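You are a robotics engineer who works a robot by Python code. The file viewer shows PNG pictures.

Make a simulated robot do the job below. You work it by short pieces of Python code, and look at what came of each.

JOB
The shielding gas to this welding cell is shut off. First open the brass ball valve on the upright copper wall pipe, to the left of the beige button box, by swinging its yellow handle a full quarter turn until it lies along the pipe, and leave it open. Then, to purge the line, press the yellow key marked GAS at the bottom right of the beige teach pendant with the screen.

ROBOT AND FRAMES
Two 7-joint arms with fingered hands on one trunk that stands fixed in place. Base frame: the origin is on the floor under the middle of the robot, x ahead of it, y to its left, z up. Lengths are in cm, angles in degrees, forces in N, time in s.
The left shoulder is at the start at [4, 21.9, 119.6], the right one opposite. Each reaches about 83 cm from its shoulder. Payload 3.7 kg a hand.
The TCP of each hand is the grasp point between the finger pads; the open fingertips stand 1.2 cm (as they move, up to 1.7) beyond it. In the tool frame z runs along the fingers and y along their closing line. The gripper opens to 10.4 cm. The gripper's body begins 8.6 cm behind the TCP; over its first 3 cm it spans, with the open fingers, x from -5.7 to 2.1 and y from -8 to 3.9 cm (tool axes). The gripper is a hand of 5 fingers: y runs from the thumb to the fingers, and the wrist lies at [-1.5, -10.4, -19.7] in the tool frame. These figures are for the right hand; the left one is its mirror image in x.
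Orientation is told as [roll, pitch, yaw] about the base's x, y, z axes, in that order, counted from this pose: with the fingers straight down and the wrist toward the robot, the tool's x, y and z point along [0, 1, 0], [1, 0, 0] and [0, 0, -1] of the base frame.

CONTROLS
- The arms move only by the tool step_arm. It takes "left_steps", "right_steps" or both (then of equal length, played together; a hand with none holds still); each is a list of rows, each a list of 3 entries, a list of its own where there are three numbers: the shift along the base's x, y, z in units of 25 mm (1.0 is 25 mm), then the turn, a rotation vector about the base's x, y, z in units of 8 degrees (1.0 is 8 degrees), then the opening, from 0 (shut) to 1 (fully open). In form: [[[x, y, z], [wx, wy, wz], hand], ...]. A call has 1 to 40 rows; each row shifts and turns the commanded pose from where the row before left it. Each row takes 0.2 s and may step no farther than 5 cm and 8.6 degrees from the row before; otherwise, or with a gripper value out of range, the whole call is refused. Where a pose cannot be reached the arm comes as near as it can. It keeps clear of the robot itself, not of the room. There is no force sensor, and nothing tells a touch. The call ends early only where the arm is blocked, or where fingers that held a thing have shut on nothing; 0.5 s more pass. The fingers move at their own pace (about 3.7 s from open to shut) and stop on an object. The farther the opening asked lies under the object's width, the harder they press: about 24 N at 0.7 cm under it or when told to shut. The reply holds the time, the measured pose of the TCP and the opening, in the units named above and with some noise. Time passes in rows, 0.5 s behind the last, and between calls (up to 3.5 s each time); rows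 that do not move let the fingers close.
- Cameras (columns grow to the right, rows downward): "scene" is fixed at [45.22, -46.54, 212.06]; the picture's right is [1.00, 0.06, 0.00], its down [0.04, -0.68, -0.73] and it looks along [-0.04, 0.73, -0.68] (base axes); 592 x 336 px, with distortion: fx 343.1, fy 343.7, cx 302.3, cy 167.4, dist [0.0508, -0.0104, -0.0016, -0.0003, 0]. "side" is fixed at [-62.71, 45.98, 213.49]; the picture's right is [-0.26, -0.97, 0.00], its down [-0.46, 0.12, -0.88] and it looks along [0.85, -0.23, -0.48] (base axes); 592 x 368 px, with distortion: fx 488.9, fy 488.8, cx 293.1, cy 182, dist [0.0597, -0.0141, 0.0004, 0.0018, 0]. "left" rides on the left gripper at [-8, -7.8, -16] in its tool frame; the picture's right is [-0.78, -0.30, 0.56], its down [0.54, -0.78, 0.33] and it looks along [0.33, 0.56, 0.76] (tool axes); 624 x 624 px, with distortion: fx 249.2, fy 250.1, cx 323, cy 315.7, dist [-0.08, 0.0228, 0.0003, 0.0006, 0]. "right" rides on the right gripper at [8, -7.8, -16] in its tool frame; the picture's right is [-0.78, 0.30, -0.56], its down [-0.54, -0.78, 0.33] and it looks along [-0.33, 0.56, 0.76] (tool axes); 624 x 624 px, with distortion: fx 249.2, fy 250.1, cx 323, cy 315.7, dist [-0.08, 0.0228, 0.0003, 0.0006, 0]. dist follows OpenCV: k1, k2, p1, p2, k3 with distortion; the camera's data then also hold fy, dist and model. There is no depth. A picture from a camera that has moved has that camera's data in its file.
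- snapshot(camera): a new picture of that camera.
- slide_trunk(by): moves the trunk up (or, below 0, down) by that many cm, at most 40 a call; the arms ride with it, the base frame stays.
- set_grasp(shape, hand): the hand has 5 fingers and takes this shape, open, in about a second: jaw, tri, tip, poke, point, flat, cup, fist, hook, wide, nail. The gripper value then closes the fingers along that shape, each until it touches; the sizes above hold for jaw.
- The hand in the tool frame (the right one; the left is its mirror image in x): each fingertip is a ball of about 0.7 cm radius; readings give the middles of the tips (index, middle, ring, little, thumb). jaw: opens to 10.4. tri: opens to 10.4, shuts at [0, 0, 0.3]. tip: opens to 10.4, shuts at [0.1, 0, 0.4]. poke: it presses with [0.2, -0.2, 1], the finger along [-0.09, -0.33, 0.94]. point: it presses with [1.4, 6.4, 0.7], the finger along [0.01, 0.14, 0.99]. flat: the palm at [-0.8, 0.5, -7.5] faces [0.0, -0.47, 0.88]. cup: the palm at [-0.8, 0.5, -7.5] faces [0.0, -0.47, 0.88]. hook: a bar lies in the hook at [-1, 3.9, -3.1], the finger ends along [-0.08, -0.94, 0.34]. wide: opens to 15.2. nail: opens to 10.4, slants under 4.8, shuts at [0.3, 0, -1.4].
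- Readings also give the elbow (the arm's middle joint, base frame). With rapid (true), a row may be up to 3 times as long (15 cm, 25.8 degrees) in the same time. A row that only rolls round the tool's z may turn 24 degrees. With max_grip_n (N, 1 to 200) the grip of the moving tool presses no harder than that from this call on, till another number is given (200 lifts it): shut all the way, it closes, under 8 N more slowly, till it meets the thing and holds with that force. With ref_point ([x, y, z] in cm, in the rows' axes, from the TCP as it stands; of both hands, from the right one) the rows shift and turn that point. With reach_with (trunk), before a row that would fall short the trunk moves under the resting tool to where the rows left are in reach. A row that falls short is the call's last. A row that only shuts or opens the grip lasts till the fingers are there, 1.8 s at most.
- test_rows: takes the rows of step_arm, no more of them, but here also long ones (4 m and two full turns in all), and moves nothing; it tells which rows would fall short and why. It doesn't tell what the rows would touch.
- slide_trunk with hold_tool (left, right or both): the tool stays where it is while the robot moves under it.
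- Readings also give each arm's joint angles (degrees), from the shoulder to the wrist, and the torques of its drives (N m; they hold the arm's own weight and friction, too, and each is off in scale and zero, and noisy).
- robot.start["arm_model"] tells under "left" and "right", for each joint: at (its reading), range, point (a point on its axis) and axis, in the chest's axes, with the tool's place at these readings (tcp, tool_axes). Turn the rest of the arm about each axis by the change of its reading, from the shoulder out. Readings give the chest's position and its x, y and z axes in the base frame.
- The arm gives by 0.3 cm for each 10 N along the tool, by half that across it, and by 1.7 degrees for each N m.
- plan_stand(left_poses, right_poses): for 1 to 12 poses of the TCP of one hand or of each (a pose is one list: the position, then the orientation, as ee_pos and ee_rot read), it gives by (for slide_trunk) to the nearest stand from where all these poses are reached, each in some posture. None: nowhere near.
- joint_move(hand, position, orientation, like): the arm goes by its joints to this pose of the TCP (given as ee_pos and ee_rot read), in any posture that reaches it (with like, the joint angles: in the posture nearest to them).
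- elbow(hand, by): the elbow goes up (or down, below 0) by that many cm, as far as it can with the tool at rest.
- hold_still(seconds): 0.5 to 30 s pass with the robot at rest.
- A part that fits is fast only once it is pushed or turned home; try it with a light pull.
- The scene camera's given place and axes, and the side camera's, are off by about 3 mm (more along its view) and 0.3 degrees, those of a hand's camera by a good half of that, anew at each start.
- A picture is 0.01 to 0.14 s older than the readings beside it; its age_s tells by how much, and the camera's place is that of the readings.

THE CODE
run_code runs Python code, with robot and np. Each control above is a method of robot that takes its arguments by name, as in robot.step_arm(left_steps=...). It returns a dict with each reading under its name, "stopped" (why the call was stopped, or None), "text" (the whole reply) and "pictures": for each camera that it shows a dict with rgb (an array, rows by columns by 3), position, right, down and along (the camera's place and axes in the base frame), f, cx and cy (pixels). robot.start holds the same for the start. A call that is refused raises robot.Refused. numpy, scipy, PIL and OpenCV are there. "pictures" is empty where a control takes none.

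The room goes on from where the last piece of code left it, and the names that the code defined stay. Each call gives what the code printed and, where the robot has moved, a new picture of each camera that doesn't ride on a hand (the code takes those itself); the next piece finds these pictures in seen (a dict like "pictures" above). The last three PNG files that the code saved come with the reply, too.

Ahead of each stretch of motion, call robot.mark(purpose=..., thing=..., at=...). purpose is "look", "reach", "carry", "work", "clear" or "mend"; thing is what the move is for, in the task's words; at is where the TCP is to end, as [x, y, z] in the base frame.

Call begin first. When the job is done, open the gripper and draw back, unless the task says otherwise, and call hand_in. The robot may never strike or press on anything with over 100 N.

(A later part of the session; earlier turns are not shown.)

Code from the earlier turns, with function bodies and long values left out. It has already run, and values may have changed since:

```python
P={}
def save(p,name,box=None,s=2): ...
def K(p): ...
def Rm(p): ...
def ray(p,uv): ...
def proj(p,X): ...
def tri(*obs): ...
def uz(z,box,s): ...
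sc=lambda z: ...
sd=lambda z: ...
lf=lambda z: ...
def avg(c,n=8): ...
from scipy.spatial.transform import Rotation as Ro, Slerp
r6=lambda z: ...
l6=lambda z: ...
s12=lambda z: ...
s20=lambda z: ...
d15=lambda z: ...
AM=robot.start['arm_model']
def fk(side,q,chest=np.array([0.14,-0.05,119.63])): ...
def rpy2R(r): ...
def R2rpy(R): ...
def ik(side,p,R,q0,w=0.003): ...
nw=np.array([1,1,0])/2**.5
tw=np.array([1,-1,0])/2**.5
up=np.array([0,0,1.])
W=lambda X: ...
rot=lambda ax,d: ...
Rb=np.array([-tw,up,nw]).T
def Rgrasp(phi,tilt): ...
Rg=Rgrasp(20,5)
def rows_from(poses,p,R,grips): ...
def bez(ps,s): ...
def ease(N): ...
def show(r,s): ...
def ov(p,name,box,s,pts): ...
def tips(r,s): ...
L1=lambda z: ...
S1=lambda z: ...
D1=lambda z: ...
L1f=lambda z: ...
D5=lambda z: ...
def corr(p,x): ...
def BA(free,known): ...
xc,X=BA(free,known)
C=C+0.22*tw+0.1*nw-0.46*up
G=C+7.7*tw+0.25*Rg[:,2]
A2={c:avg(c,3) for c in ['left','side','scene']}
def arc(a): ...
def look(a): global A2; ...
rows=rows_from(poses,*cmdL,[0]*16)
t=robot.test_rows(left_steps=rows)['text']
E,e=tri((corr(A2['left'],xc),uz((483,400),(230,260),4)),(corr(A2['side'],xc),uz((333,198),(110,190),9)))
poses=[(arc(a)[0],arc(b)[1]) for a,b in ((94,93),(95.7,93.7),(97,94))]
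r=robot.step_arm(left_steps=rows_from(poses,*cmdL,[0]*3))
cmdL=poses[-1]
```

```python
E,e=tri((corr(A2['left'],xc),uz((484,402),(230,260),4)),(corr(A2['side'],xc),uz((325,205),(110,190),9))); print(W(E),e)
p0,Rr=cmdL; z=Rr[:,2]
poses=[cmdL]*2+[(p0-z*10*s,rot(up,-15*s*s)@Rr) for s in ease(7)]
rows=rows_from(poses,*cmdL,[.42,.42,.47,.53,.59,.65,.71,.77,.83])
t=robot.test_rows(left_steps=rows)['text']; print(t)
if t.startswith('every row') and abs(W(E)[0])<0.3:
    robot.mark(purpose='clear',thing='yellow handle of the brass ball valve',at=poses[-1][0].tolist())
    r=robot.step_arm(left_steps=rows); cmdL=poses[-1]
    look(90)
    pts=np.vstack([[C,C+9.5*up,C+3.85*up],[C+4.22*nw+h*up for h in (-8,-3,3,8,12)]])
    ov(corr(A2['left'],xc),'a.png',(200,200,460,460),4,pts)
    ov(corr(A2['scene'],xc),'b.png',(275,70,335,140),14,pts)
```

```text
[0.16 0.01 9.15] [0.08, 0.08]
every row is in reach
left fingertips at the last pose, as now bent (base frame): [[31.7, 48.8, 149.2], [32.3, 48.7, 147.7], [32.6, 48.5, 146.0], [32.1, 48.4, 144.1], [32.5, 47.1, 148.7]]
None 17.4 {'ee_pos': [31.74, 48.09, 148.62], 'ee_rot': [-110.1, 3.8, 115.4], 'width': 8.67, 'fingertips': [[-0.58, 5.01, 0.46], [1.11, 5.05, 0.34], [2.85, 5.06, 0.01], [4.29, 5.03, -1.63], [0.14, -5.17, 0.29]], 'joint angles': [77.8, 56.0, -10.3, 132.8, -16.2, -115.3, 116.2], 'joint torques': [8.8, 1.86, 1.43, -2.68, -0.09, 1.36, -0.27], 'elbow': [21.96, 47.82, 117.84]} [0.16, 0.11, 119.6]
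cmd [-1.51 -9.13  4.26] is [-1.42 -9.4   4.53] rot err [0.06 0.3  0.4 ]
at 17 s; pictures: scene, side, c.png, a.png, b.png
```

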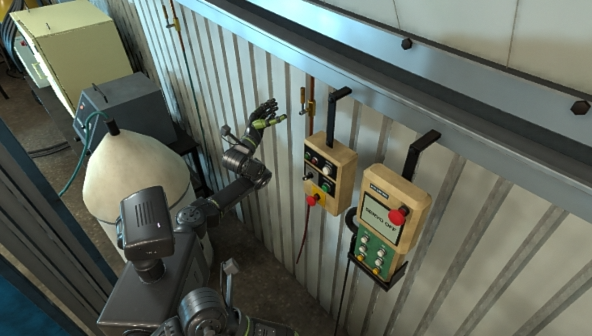

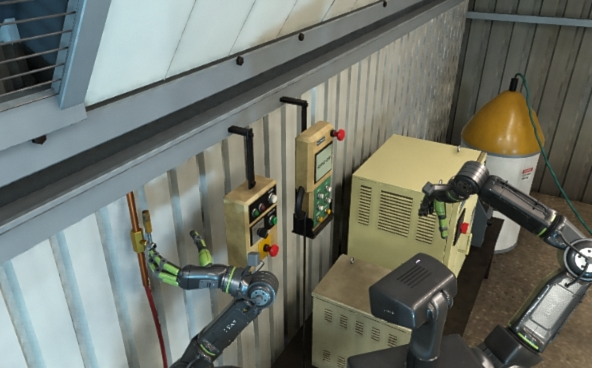

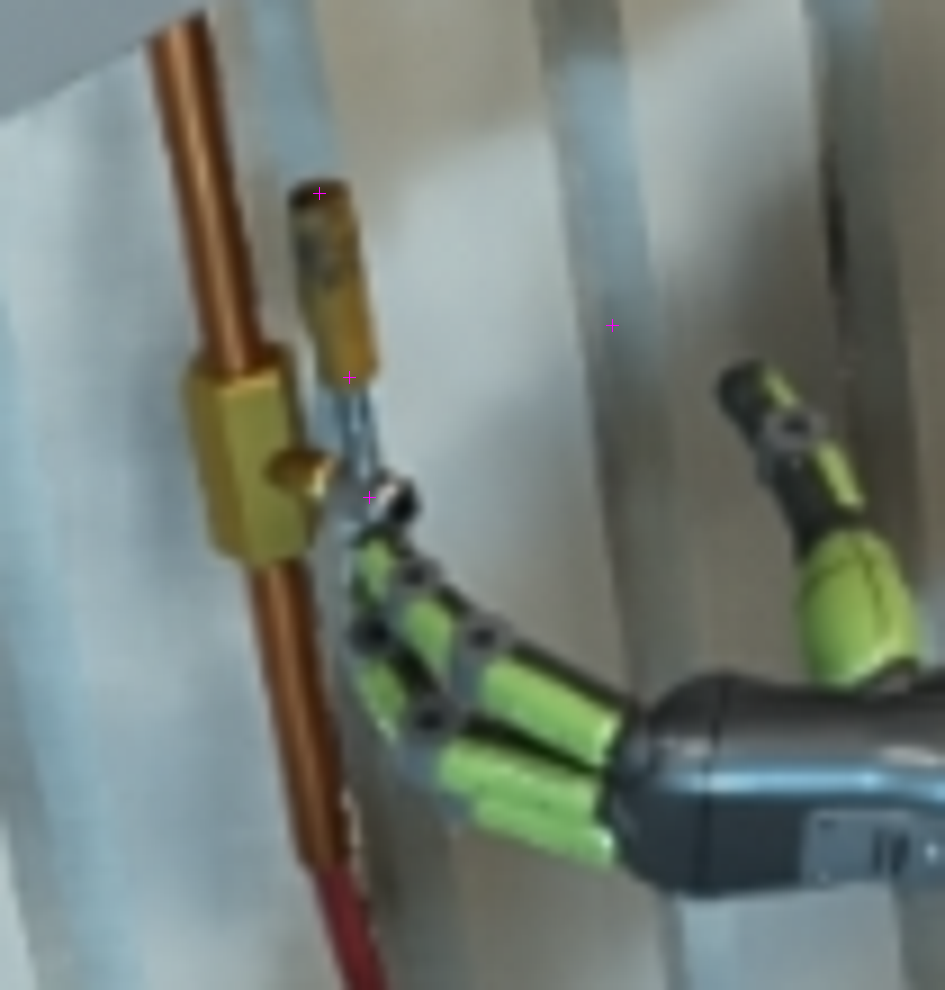

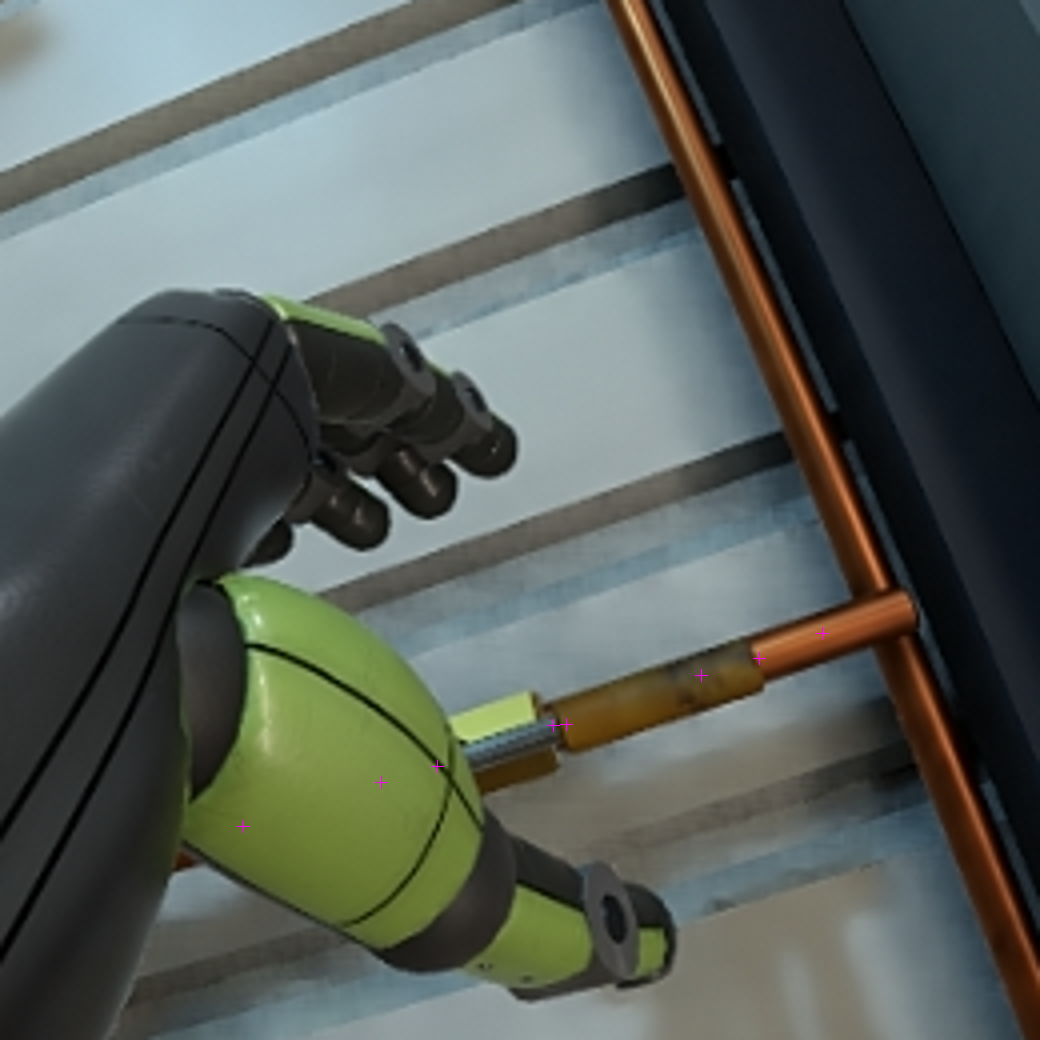

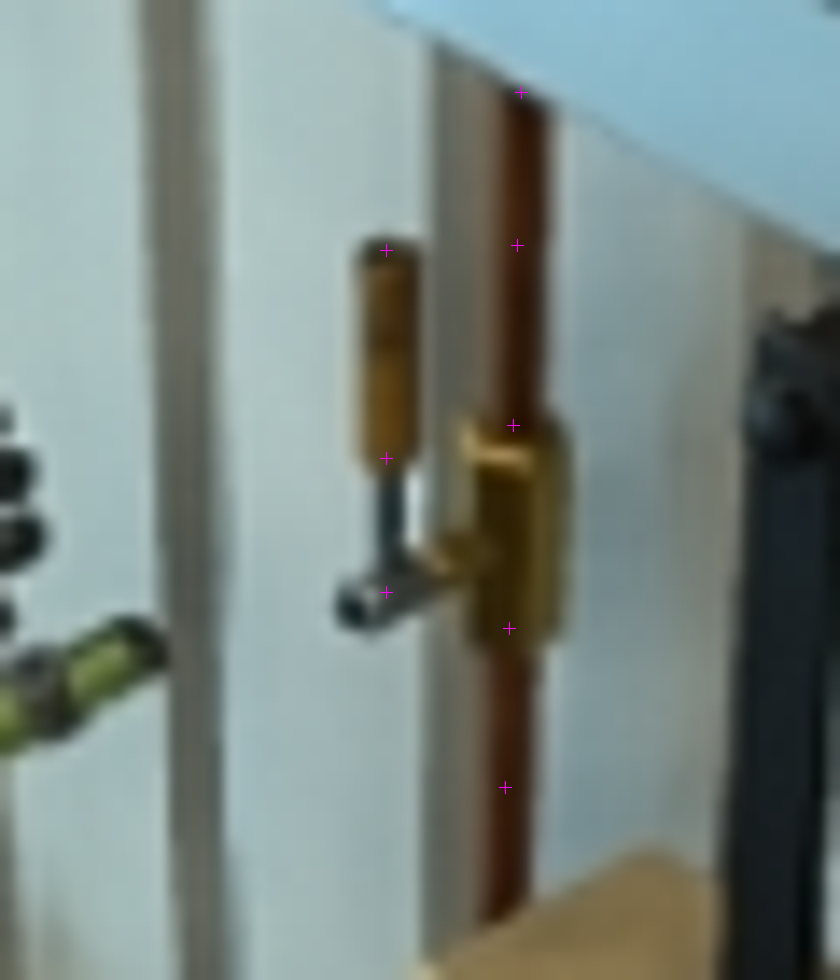

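```python
GAS=X['gas'].copy()
Rk=Rb.copy(); tipk=np.array([0.2,-0.2,1.0])
pR=np.array(robot.start['right_ee_pos']); RR=rpy2R(robot.start['right_ee_rot']); print(pR,r['right_ee_pos'],r['right_ee_rot'])
TK=GAS-Rk@tipk; PK=TK-3.5*nw
ang=np.degrees(Ro.from_matrix(Rk@RR.T).magnitude()); print(ang)
sl=Slerp([0,1],Ro.from_matrix([RR,Rk])); N=15
appR=[(bez([pR,PK-9*nw,PK],s),sl(min(s,1)).as_matrix()) for s in ease(N)]
q=np.array(r['right_joint angles'])
for p,R in appR+[(TK+nw,Rk)]:
    q,e=ik('right',p,R,q); pts=fk('right',q)[2]
    print('tcp',p,'cam',p+R@np.array([8,-7.8,-16]),'wr',pts[5],'elb',pts[3],q.round(0),round(e,2))
print(robot.test_rows(right_steps=rows_from(appR+[(TK+nw,Rk)],pR,RR,[1]*(N+1)))['text'])
rf=lambda z:(corr(P['right'],xc),uz(z,(0,0),1.6)); lff=lambda z:(corr(P['left'],xc),uz(z,(0,0),1.6)); sdd=lambda z:(corr(P['side'],xc),z)
print('cab corner',tri(rf((590,298)),lff((661,130)),sdd((352,176))),'small',tri(rf((331,391)),lff((668,429)),sdd((312,293))))
```

```text
[ 38.51 -21.94 137.63] [38.47, -21.85, 137.73] [0.0, 0.0, -0.1]
98.45683161969787
tcp [ 39.29 -21.16 137.31] cam [ 30.67 -13.6  153.1 ] wr [ 28.   -23.22 156.51] elb [  8.13 -41.24 144.61] [ -7. 140.  51.  96. 123. -80.  41.] 0.0
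tcp [ 40.8  -19.65 136.69] cam [ 30.55 -13.   151.91] wr [ 27.96 -22.83 154.73] elb [  8.32 -41.86 144.08] [ -7. 138.  52. 100. 119. -73.  44.] 0.0
tcp [ 42.63 -17.82 135.98] cam [ 30.47 -12.36 150.23] wr [ 28.06 -22.42 152.32] elb [  8.66 -42.55 143.43] [ -8. 137.  52. 105. 114. -64.  48.] 0.0
tcp [ 44.39 -16.07 135.33] cam [ 30.48 -11.83 148.35] wr [ 28.36 -22.07 149.73] elb [  9.11 -43.11 142.84] [ -9. 135.  51. 109. 107. -54.  53.] 0.0
tcp [ 46.07 -14.39 134.74] cam [ 30.63 -11.39 146.3 ] wr [ 28.87 -21.76 146.99] elb [  9.74 -43.52 142.31] [-11. 134.  50. 113.  97. -45.  60.] 0.0
tcp [ 47.67 -12.79 134.21] cam [ 30.94 -11.01 144.1 ] wr [ 29.61 -21.48 144.14] elb [ 10.9  -43.93 141.57] [-14. 133.  50. 117.  83. -38.  71.] 0.0
tcp [ 49.2  -11.26 133.74] cam [ 31.42 -10.69 141.77] wr [ 30.6  -21.19 141.22] elb [ 13.1  -44.71 139.92] [-21. 131.  53. 120.  64. -35.  84.] 0.0
tcp [ 50.65  -9.81 133.33] cam [ 32.09 -10.39 139.34] wr [ 31.85 -20.88 138.26] elb [ 15.87 -45.48 137.44] [-31. 129.  59. 121.  45. -35.  95.] 0.0
tcp [ 52.03  -8.43 132.98] cam [ 32.98 -10.1  136.86] wr [ 33.36 -20.53 135.31] elb [ 18.62 -45.89 134.61] [-42. 128.  66. 122.  27. -36. 104.] 0.0
tcp [ 53.33  -7.13 132.7 ] cam [ 34.07  -9.81 134.35] wr [ 35.12 -20.12 132.4 ] elb [ 21.14 -45.91 131.59] [-54. 128.  73. 121.   9. -36. 111.] 0.0
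tcp [ 54.56  -5.9  132.47] cam [ 35.39  -9.49 131.85] wr [ 37.14 -19.64 129.6 ] elb [ 23.4  -45.54 128.43] [-65. 128.  80. 119.  -9. -35. 119.] 0.0
tcp [ 55.71  -4.75 132.31] cam [ 36.92  -9.13 129.4 ] wr [ 39.4  -19.07 126.92] elb [ 24.7  -44.43 128.38] [-66. 131.  75. 115. -31. -38. 137.] 0.0
tcp [ 56.79  -3.67 132.2 ] cam [ 38.66  -8.71 127.03] wr [ 41.87 -18.41 124.43] elb [ 26.17 -42.81 128.81] [-66. 136.  68. 110. -48. -44. 153.] 0.0
tcp [ 57.6   -2.86 132.17] cam [ 40.2   -8.34 125.23] wr [ 44.   -17.81 122.58] elb [ 27.47 -41.14 129.22] [-66. 140.  64. 105. -58. -51. 162.] 0.0
tcp [ 57.98  -2.48 132.16] cam [ 41.01  -8.13 124.36] wr [ 45.1  -17.49 121.72] elb [ 28.15 -40.16 129.44] [-66. 142.  61. 102. -62. -55. 166.] 0.0
tcp [ 61.17   0.71 132.16] cam [ 44.2   -4.95 124.36] wr [ 47.29 -15.58 122.55] elb [ 29.56 -37.73 130.08] [-66. 147.  61.  96. -61. -53. 168.] 1.59
right hand would fall short: row 16 (row 16: joint 1, 2 at its end (1 is at the shoulder); short by 1.9 cm and 0.0 degrees; another posture of the arm reaches the last pose; with reach_with the robot looks for a place from which the rows are in reach)
right fingertips at the last pose, as now bent (base frame): [[60.8, 1.4, 138.1], [62.1, 0.2, 138.2], [63.0, -1.3, 138.2], [62.7, -3.7, 138.0], [61.2, 0.9, 126.4]]
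cab corner (array([118.36, -30.6 , 111.7 ]), [0.72, 0.42, 0.31]) small (array([77.93,  0.3 , 84.69]), [0.37, 0.23, 0.2])
at 17 s; pictures: scene, side
```

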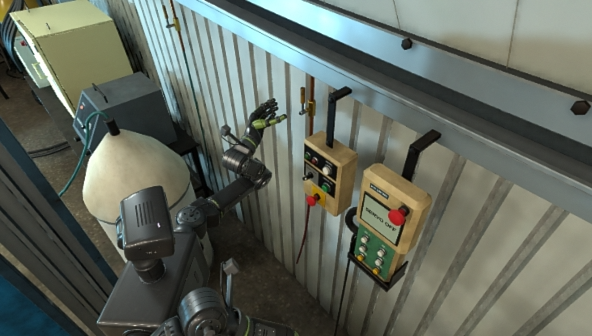

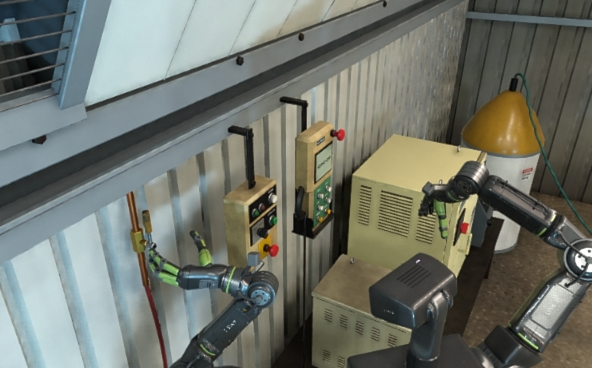

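```python
rg=np.array(AM['right']['range'])
def planR(tip,pitch,roll,yaw,N=14):
    Rk=rot(up,-yaw)@rot(-nw,roll)@rot(tw,-pitch)@Rb
    TK=GAS-Rk@tip; PK=TK-3.5*nw; sl=Slerp([0,1],Ro.from_matrix([RR,Rk]))
    return Rk,TK,[(bez([pR,PK-9*nw,PK],s),sl(min(s,1)).as_matrix()) for s in ease(N)]
for nm,tip,fd,opts in (('poke',tipk,np.array([-.09,-.33,.94]),[(0,30,0),(0,45,0),(0,60,0),(0,45,-10),(5,45,0)]),('point',np.array([1.4,6.4,.7]),np.array([.01,.14,.99]),[(20,0,0),(20,30,0),(15,45,0),(20,45,0),(10,45,0),(10,60,0)])):
  for o in opts:
    Rk,TK,a=planR(tip,*o); q=np.array(r['right_joint angles'])
    for p,R in a+[(TK+1.5*nw,Rk)]: q,e=ik('right',p,R,q)
    t=robot.test_rows(right_steps=rows_from(a+[(TK+1.5*nw,Rk)],pR,RR,[1]*15))['text'].split('\n')[0][:90]
    print(nm,o,'turn %.0f'%np.degrees(Ro.from_matrix(Rk@RR.T).magnitude()),'finger off %.0f'%np.degrees(np.arccos((Rk@fd)@nw/np.linalg.norm(fd))),q.round(0),round(e,2),fk('right',q)[2][3],t)
```

```text
poke (0, 30, 0) turn 112 finger off 20 [-66. 147.  62.  86. -91. -46. 170.] 1.46 [ 29.56 -37.72 130.09] right hand would fall short: row 15 (row 15: joint 1, 2, 7 at its end (1 is at the shoulde
poke (0, 45, 0) turn 120 finger off 20 [ -66.  147.   64.   82. -107.  -44.  172.] 1.32 [ 29.55 -37.7  130.15] right hand would fall short: row 15 (row 15: joint 1, 2, 7 at its end (1 is at the shoulde
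poke (0, 60, 0) turn 129 finger off 20 [-66. 147.  67.  78.  54.  43.  -3.] 1.25 [ 29.53 -37.66 130.25] right hand would fall short: row 15 (row 15: joint 2, 7 at its end (1 is at the shoulder);
poke (0, 45, -10) turn 126 finger off 12 [ -66.  147.   60.   84. -107.  -52.  172.] 4.75 [ 29.57 -37.74 130.05] right hand would fall short: row 10, 11, 12, 13, 14, 15 (row 10: joint 1 at its end (1 is 
poke (5, 45, 0) turn 116 finger off 25 [ -66.  147.   66.   83. -107.  -37.  172.] 0.32 [ 29.54 -37.66 130.23] every row is in reach
point (20, 0, 0) turn 82 finger off 12 [-66. 142.  63.  99. -56. -32. 163.] 0.0 [ 28.3  -39.89 129.57] every row is in reach
point (20, 30, 0) turn 95 finger off 12 [-66. 141.  66.  91. -89. -24. 167.] 0.0 [ 27.96 -40.38 129.5 ] every row is in reach
point (15, 45, 0) turn 108 finger off 7 [ -59.  147.   52.   83. -100.  -38.  172.] 0.0 [ 28.18 -37.96 132.69] every row is in reach
point (20, 45, 0) turn 104 finger off 12 [ -62.  143.   61.   87. -103.  -25.  170.] 0.0 [ 27.57 -39.81 131.33] right hand would fall short: row 12 (row 12: joint 1 at its end (1 is at the shoulder); sh
point (10, 45, 0) turn 112 finger off 2 [ -64.  147.   55.   80. -104.  -43.  172.] 0.67 [ 29.19 -37.82 130.81] right hand would fall short: row 15 (row 15: joint 2, 7 at its end (1 is at the shoulder);
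point (10, 60, 0) turn 121 finger off 2 [-66. 146.  63.  73.  51.  40.   1.] 0.0 [ 29.42 -37.95 130.08] every row is in reach
at 17 s; pictures: scene, side
```

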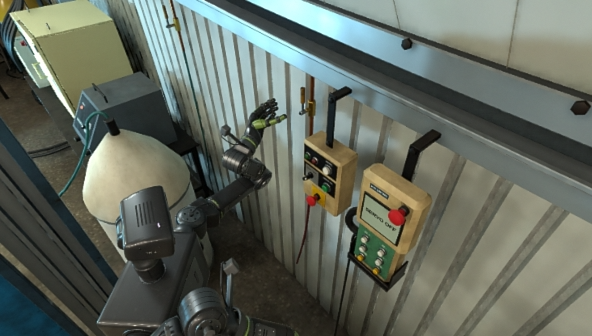

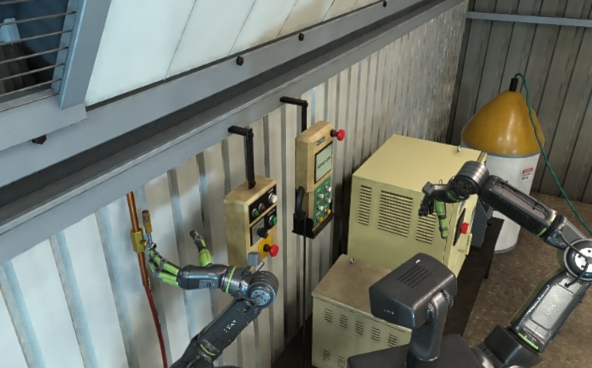

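```python
tipk=np.array([1.4,6.4,.7])
Rk,TK,appR=planR(tipk,22,0,6,N=13); q=np.array(r['right_joint angles'])
for p,R in appR+[(TK+1.5*nw,Rk)]:
    q,e=ik('right',p,R,q); print(W(p+R@tipk)-W(GAS),q.round(0),round(e,2))
t=robot.test_rows(right_steps=rows_from(appR+[(TK,Rk),(TK+1.5*nw,Rk)],pR,RR,[1]*15))['text']; print(t)
if t.startswith('every row'):
    robot.mark(purpose='reach',thing='yellow key marked GAS on the teach pendant',at=TK.tolist())
    r=robot.set_grasp(shape='point',hand='right'); show(r,'right')
    r=robot.step_arm(right_steps=rows_from(appR,pR,RR,[1]*13)); cmdR=appR[-1]; show(r,'right'); print(cmdR[0],R2rpy(Rk))
    A3={c:avg(c,4) for c in ['right','side','scene']}
    for c in A3: A3[c]['name']=c
    pts=np.vstack([tips(r,'right')[:1],[X[k] for k in ('gas','wire','j3p','j3m','j2m')]]); print(W(pts[0])-W(GAS))
    ov(corr(A3['right'],xc),'a.png',(150,130,400,380),4,pts)
    ov(corr(A3['scene'],xc),'b.png',(330,225,410,310),12,pts)
    ov(corr(A3['side'],xc),'c.png',(300,180,380,250),12,pts)
```

```text
[  3.7  -25.3    4.47] [ -7. 140.  51.  96. 122. -80.  42.] 0.0
[  3.58 -22.92   3.54] [ -8. 138.  51. 101. 119. -72.  44.] 0.0
[  3.39 -20.13   2.55] [-10. 136.  51. 107. 113. -62.  48.] 0.0
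[  3.14 -17.54   1.71] [-12. 135.  50. 112. 105. -53.  54.] 0.0
[  2.85 -15.14   1.04] [-14. 134.  48. 116.  94. -44.  61.] 0.0
[  2.52 -12.94   0.51] [-19. 133.  49. 119.  79. -38.  71.] 0.0
[  2.16 -10.94   0.12] [-26. 131.  52. 121.  61. -35.  81.] 0.0
[ 1.77 -9.12 -0.15] [-36. 129.  58. 122.  43. -34.  90.] 0.0
[ 1.37 -7.5  -0.29] [-47. 128.  64. 122.  27. -34.  97.] 0.0
[ 0.94 -6.06 -0.31] [-58. 128.  71. 120.  11. -33. 103.] 0.0
[ 0.52 -4.79 -0.23] [-66. 129.  75. 118.  -7. -31. 113.] 0.0
[ 0.17 -3.91 -0.09] [-66. 131.  70. 115. -26. -31. 129.] 0.0
[ 0.  -3.5  0. ] [-66. 132.  68. 113. -34. -33. 137.] 0.0
[0.  1.5 0. ] [-66. 142.  66. 104. -36. -34. 142.] 0.0
every row is in reach
right fingertips at the last pose, as now bent (base frame): [[62.0, 0.9, 131.7], [63.1, -0.3, 131.7], [63.9, -1.9, 131.9], [63.4, -4.2, 132.4], [58.9, -2.4, 120.9]]
None 19.0 {'ee_pos': [38.45, -21.84, 137.74], 'ee_rot': [0.0, 0.0, -0.1], 'width': 0.01, 'fingertips': [[1.38, 6.37, -0.08], [-0.97, -0.75, -5.21], [-2.42, -1.02, -5.9], [-3.77, -1.08, -6.1], [1.91, 3.41, -2.64]], 'joint angles': [-6.2, 140.5, 51.1, 93.5, 124.1, -84.1, 40.0], 'joint torques': [6.59, 4.16, 3.78, -4.09, -0.48, 0.53, -0.03], 'elbow': [8.14, -40.81, 144.91]} [0.15, 0.11, 119.6]
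None 22.6 {'ee_pos': [56.93, -4.84, 126.29], 'ee_rot': [-0.1, -67.7, 38.9], 'width': 0.01, 'fingertips': [[1.35, 6.32, -0.01], [-0.97, -0.68, -5.82], [-2.48, -0.95, -6.35], [-3.73, -1.05, -6.65], [1.74, 3.12, -2.72]], 'joint angles': [-66.0, 131.4, 69.3, 113.9, -32.1, -32.3, 134.1], 'joint torques': [13.03, 1.11, 7.06, -0.73, -0.31, -0.71, -0.04], 'elbow': [24.83, -44.69, 128.01]} [0.21, 0.06, 119.63]
[ 57.06  -4.63 126.29] [  0. -68.  39.]
[ 0.04 -4.4   0.18]
at 23 s; pictures: scene, side, a.png, b.png, c.png
```

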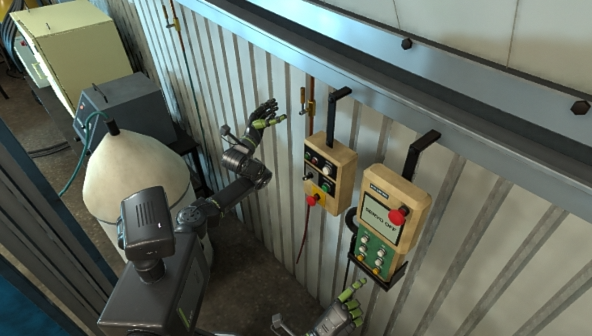

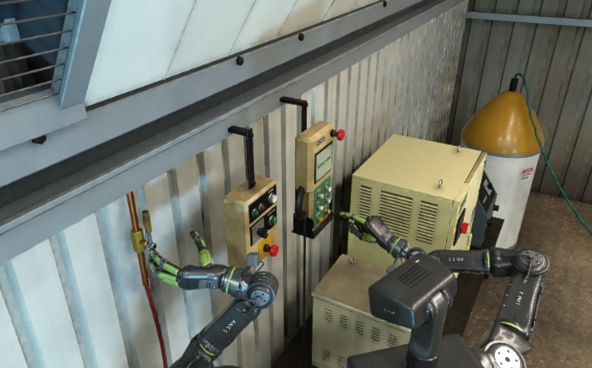

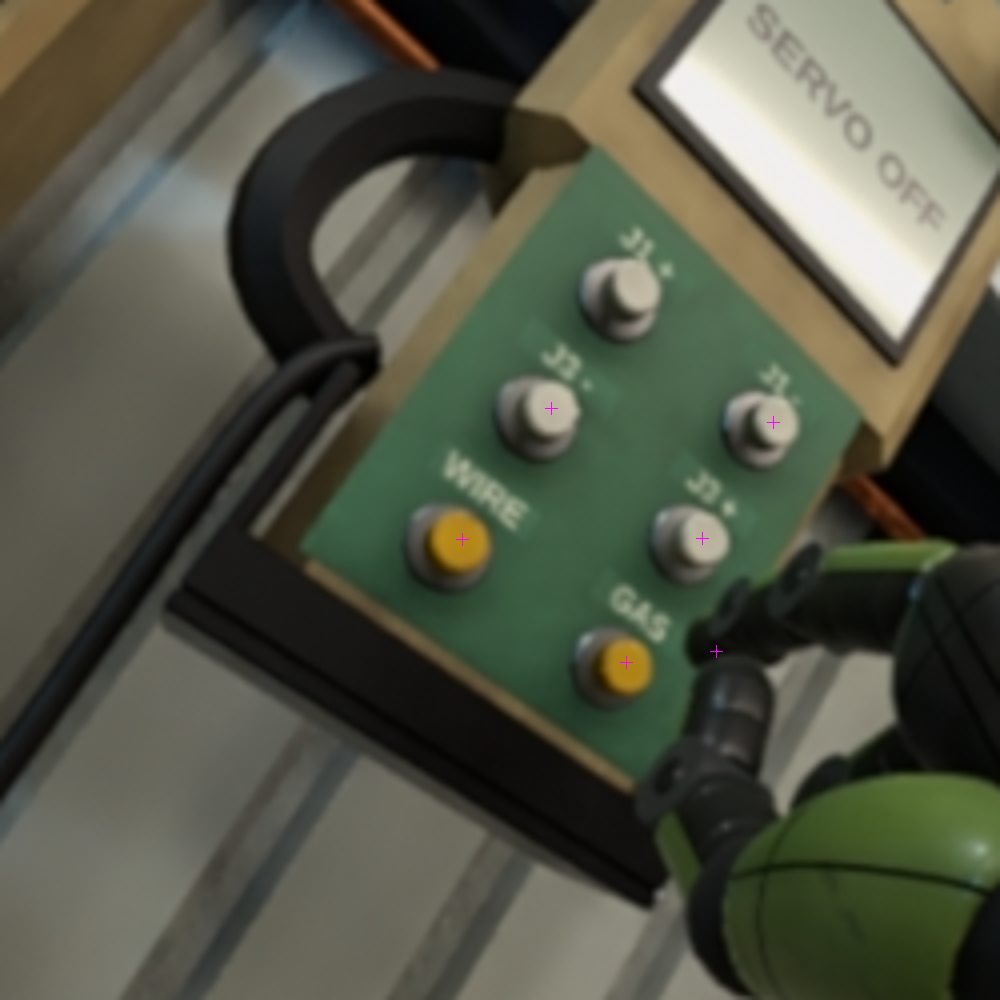

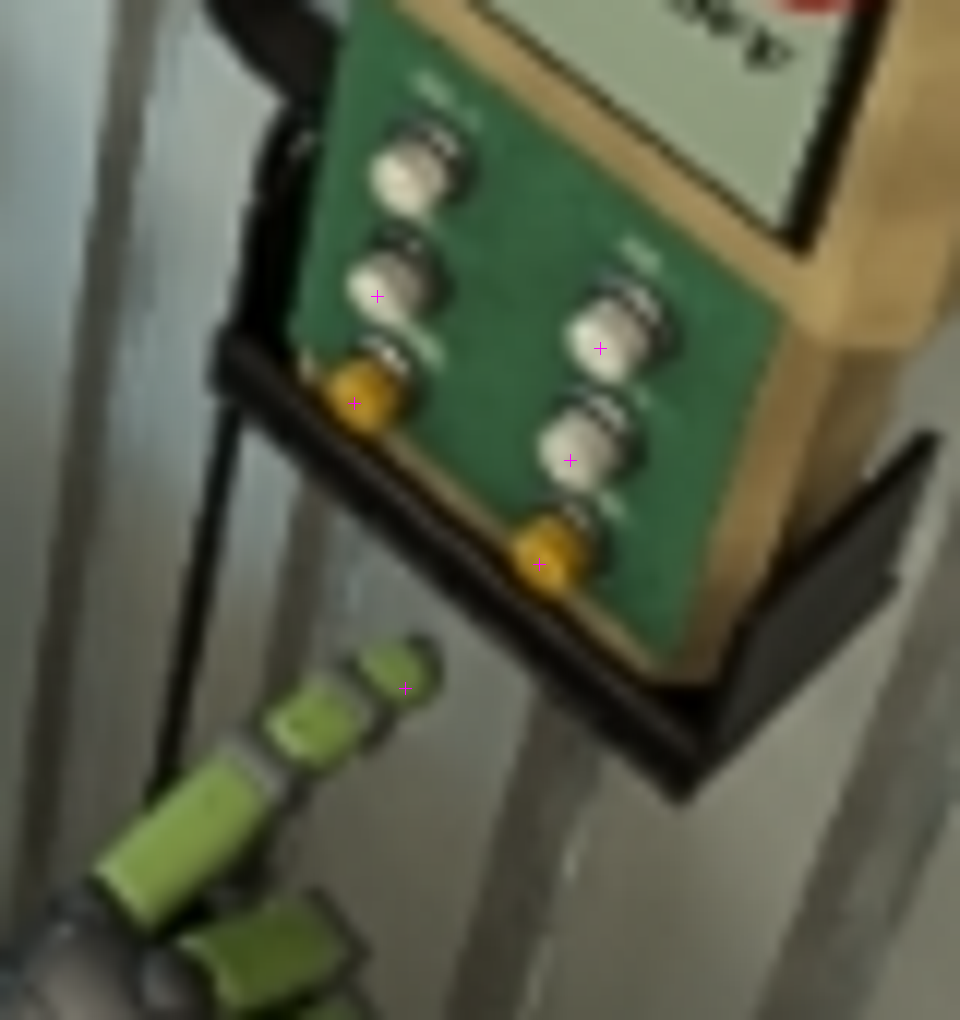

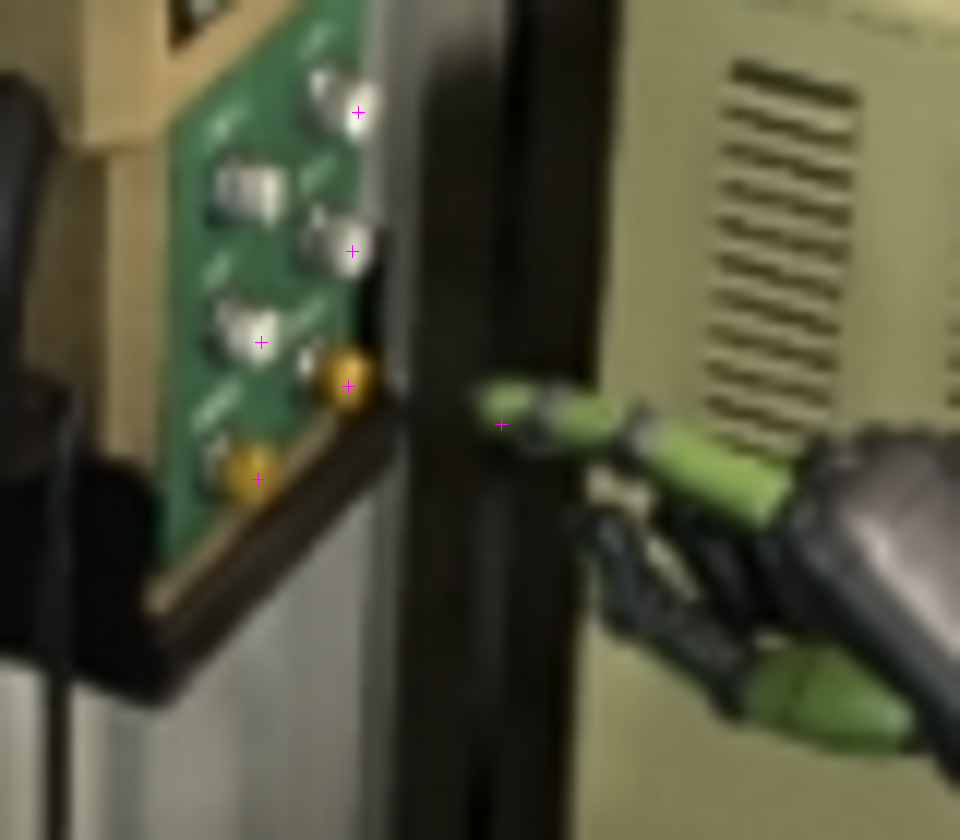

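```python
ra=lambda A,z:(corr(A['right'],xc),uz(z,(150,130),4)); sa=lambda A,z:(corr(A['scene'],xc),uz(z,(330,225),12)); da=lambda A,z:(corr(A['side'],xc),uz(z,(300,180),12))
F,e=tri(ra(A3,(714,643)),sa(A3,(409,671)),da(A3,(502,412))); print(F,e)
Gk,e=tri(ra(A3,(626,666)),sa(A3,(540,563)),da(A3,(353,380))); print(Gk,e)
d=W(F)-W(Gk); d2=W(tips(r,'right')[0])-W(Gk); print(d,d2); d=(d+d2)/2
lat=-d[0]*tw-d[2]*up; gap=-d[1]-0.7; print(gap)
P0=cmdR[0]+lat
poses=[(cmdR[0]+lat*a+nw*b,Rk) for a,b in ((.35,.7),(.75,1.8),(1,gap-.8),(1,gap-.2),(1,gap+.2),(1,gap+.5),(1,gap+.75))]
rbefore=r
assert np.linalg.norm(lat)<.7 and 3<gap<4.2
robot.mark(purpose='work',thing='yellow key marked GAS on the teach pendant',at=poses[-1][0].tolist())
r=robot.step_arm(right_steps=rows_from(poses,*cmdR,[1]*7)); cmdR=poses[-1]; show(r,'right'); print(cmdR[0],W(tips(r,'right')[0])-W(Gk))
A4={c:avg(c,3) for c in ['right','side','scene']}
save(A4['right'],'a.png',(150,110,420,380),4); save(A4['scene'],'b.png',(330,190,425,310),9); save(A4['side'],'c.png',(300,180,380,250),12)
```

```text
[ 57.99  -2.17 132.43] [0.11, 0.1, 0.14]
[ 61.07   0.78 131.99] [0.11, 0.07, 0.12]
[-0.09 -4.26  0.44] [-0.04 -4.38  0.15]
3.619788624434075
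None 24.3 {'ee_pos': [59.72, -1.87, 126.16], 'ee_rot': [0.0, -68.6, 38.9], 'width': 9.61, 'fingertips': [[1.3, 6.15, 0.07], [-0.97, -0.68, -5.82], [-2.48, -0.95, -6.35], [-3.73, -1.05, -6.65], [1.74, 3.12, -2.72]], 'joint angles': [-64.0, 140.6, 64.0, 106.0, -36.6, -35.8, 143.2], 'joint torques': [14.18, 2.63, 6.87, -2.19, -0.33, -0.68, -0.02], 'elbow': [27.47, -40.83, 130.0]} [0.08, -0.06, 119.48]
[ 60.2   -1.59 125.99] [-0.12 -0.4  -0.13]
at 24 s; pictures: scene, side, a.png, b.png, c.png
```

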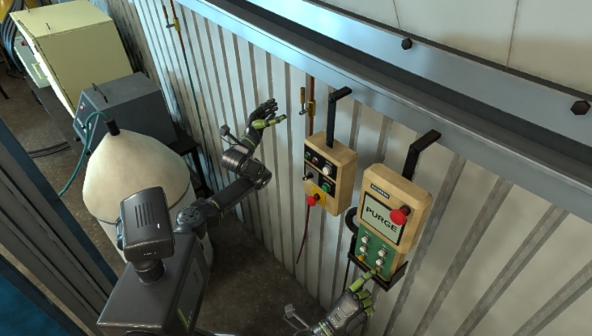

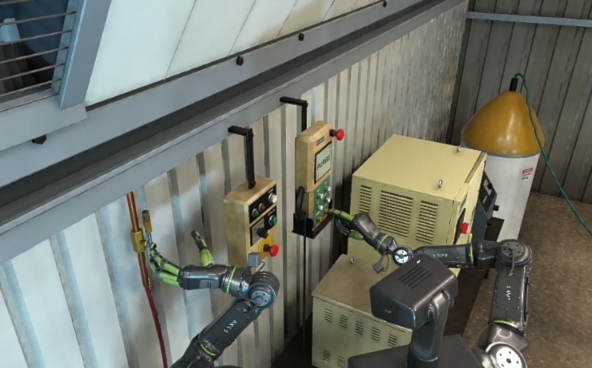

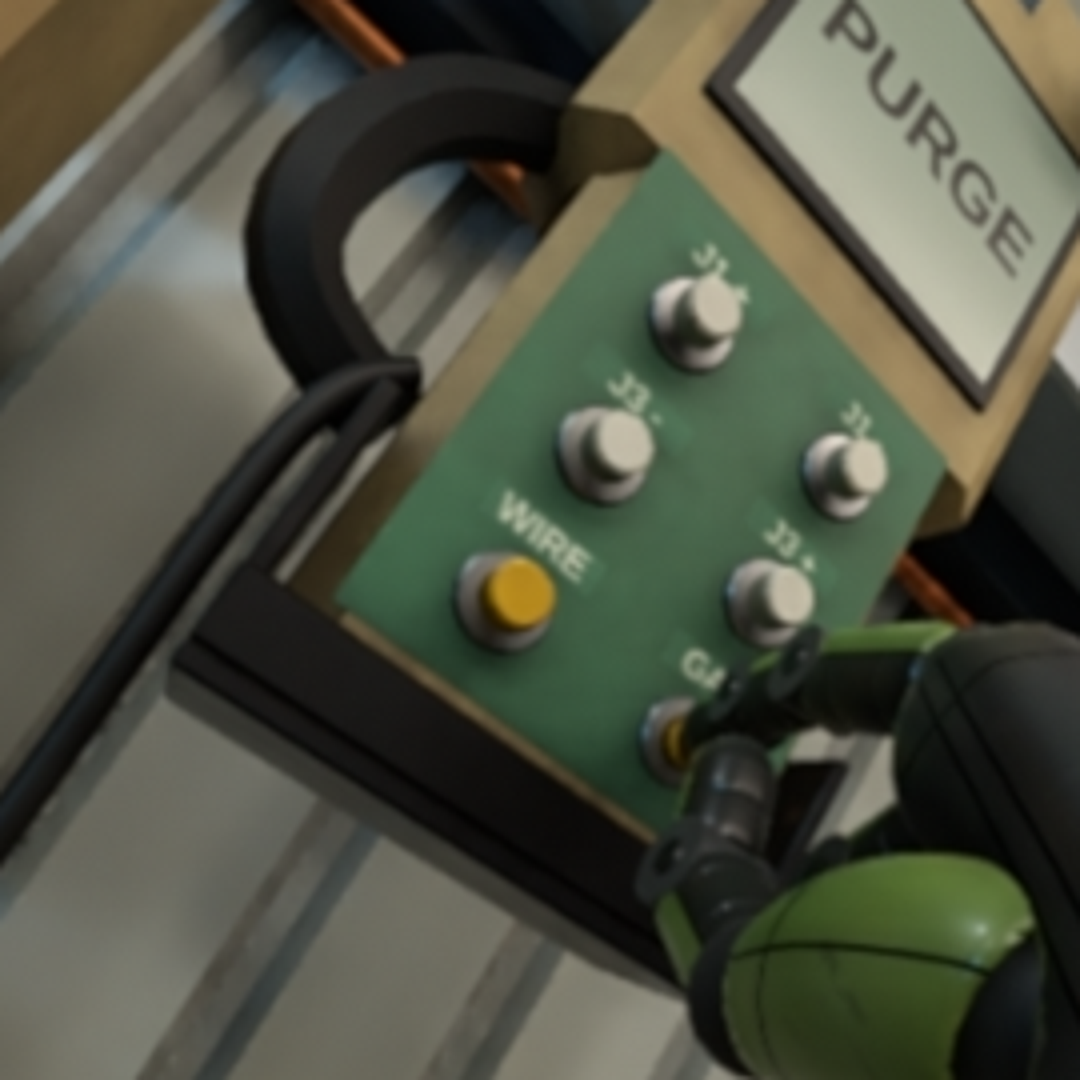

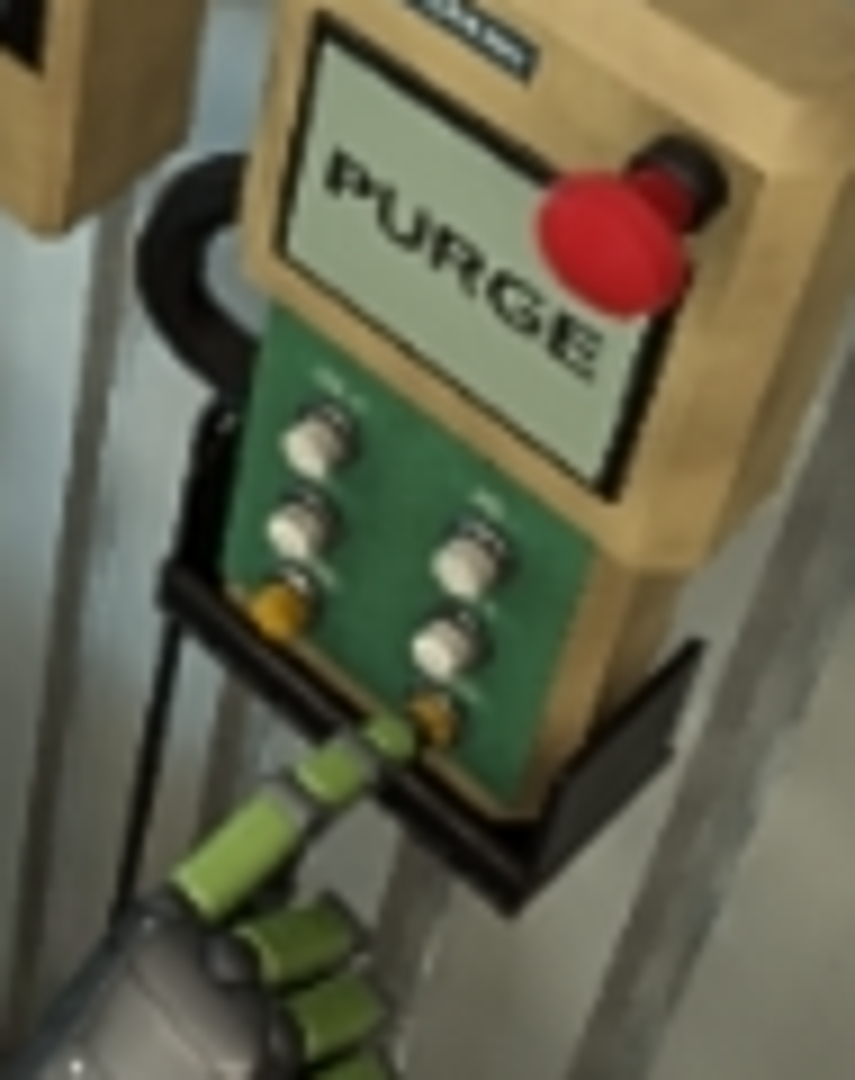

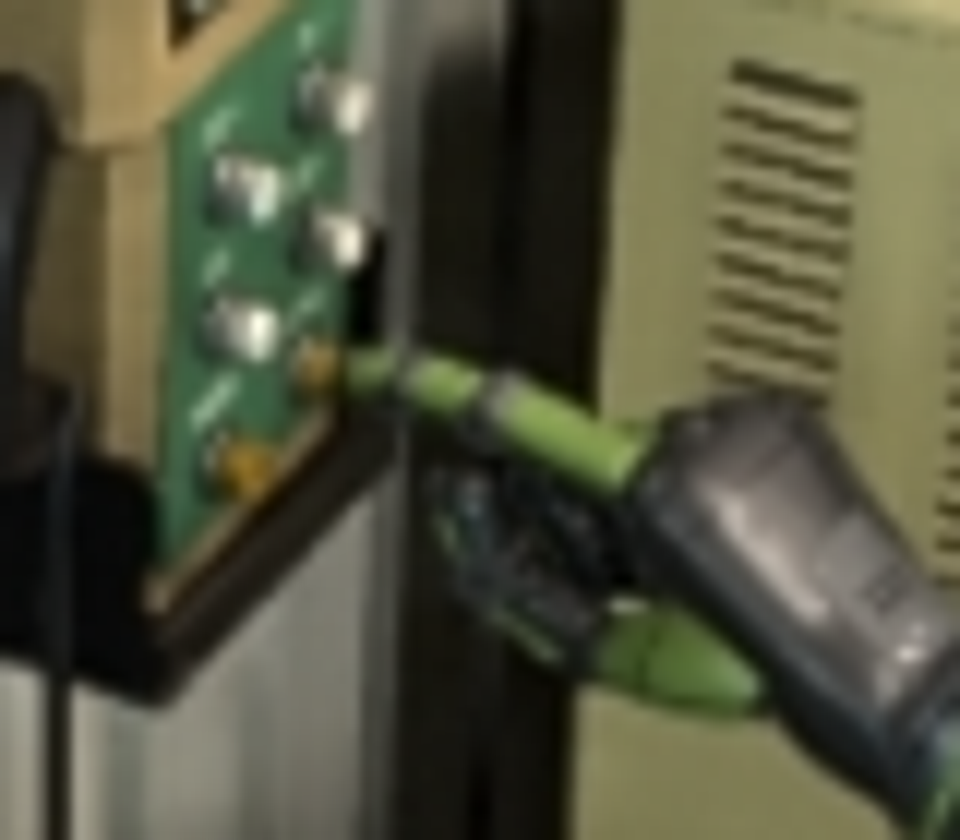

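```python
poses=[(cmdR[0]-nw*13*s,Rk) for s in ease(7)]
rows=rows_from(poses,*cmdR,[1]*7)
t=robot.test_rows(right_steps=rows)['text']; print(t)
if t.startswith('every row'):
    robot.mark(purpose='clear',thing='yellow key marked GAS on the teach pendant',at=poses[-1][0].tolist())
    r=robot.step_arm(right_steps=rows); cmdR=poses[-1]; show(r,'right'); show(r,'left')
    A5={c:avg(c,3) for c in ['right','side','scene']}
    save(A5['scene'],'a.png',(260,60,460,320),5); save(A5['side'],'b.png',(100,90,380,330),4); save(A5['right'],'c.png',None,1.6)
```

```text
every row is in reach
right fingertips at the last pose, as now bent (base frame): [[51.9, -8.3, 131.9], [47.1, -15.1, 127.6], [47.6, -16.6, 127.6], [48.1, -17.8, 127.7], [48.8, -10.3, 130.0]]
None 26.2 {'ee_pos': [50.95, -10.74, 126.03], 'ee_rot': [-0.3, -68.1, 39.0], 'width': 9.61, 'fingertips': [[1.34, 6.18, 0.03], [-0.97, -0.68, -5.82], [-2.48, -0.95, -6.35], [-3.73, -1.05, -6.65], [1.74, 3.12, -2.72]], 'joint angles': [-52.4, 117.5, 55.3, 126.7, -39.5, -31.4, 141.6], 'joint torques': [10.38, 3.12, 6.58, -0.9, -0.25, -0.84, -0.03], 'elbow': [17.39, -49.43, 128.48]} [0.21, 0.01, 119.61]
None 26.2 {'ee_pos': [31.73, 47.99, 148.59], 'ee_rot': [-110.1, 3.7, 114.9], 'width': 8.67, 'fingertips': [[-0.58, 5.01, 0.46], [1.11, 5.05, 0.34], [2.85, 5.06, 0.01], [4.29, 5.03, -1.63], [0.14, -5.17, 0.29]], 'joint angles': [77.8, 56.0, -9.7, 132.9, -15.5, -115.2, 116.0], 'joint torques': [8.46, 1.21, 1.18, -2.43, -0.12, 1.26, -0.27], 'elbow': [22.04, 47.99, 117.75]} [0.21, 0.01, 119.61]
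at 26 s; pictures: scene, side, a.png, b.png, c.png
```

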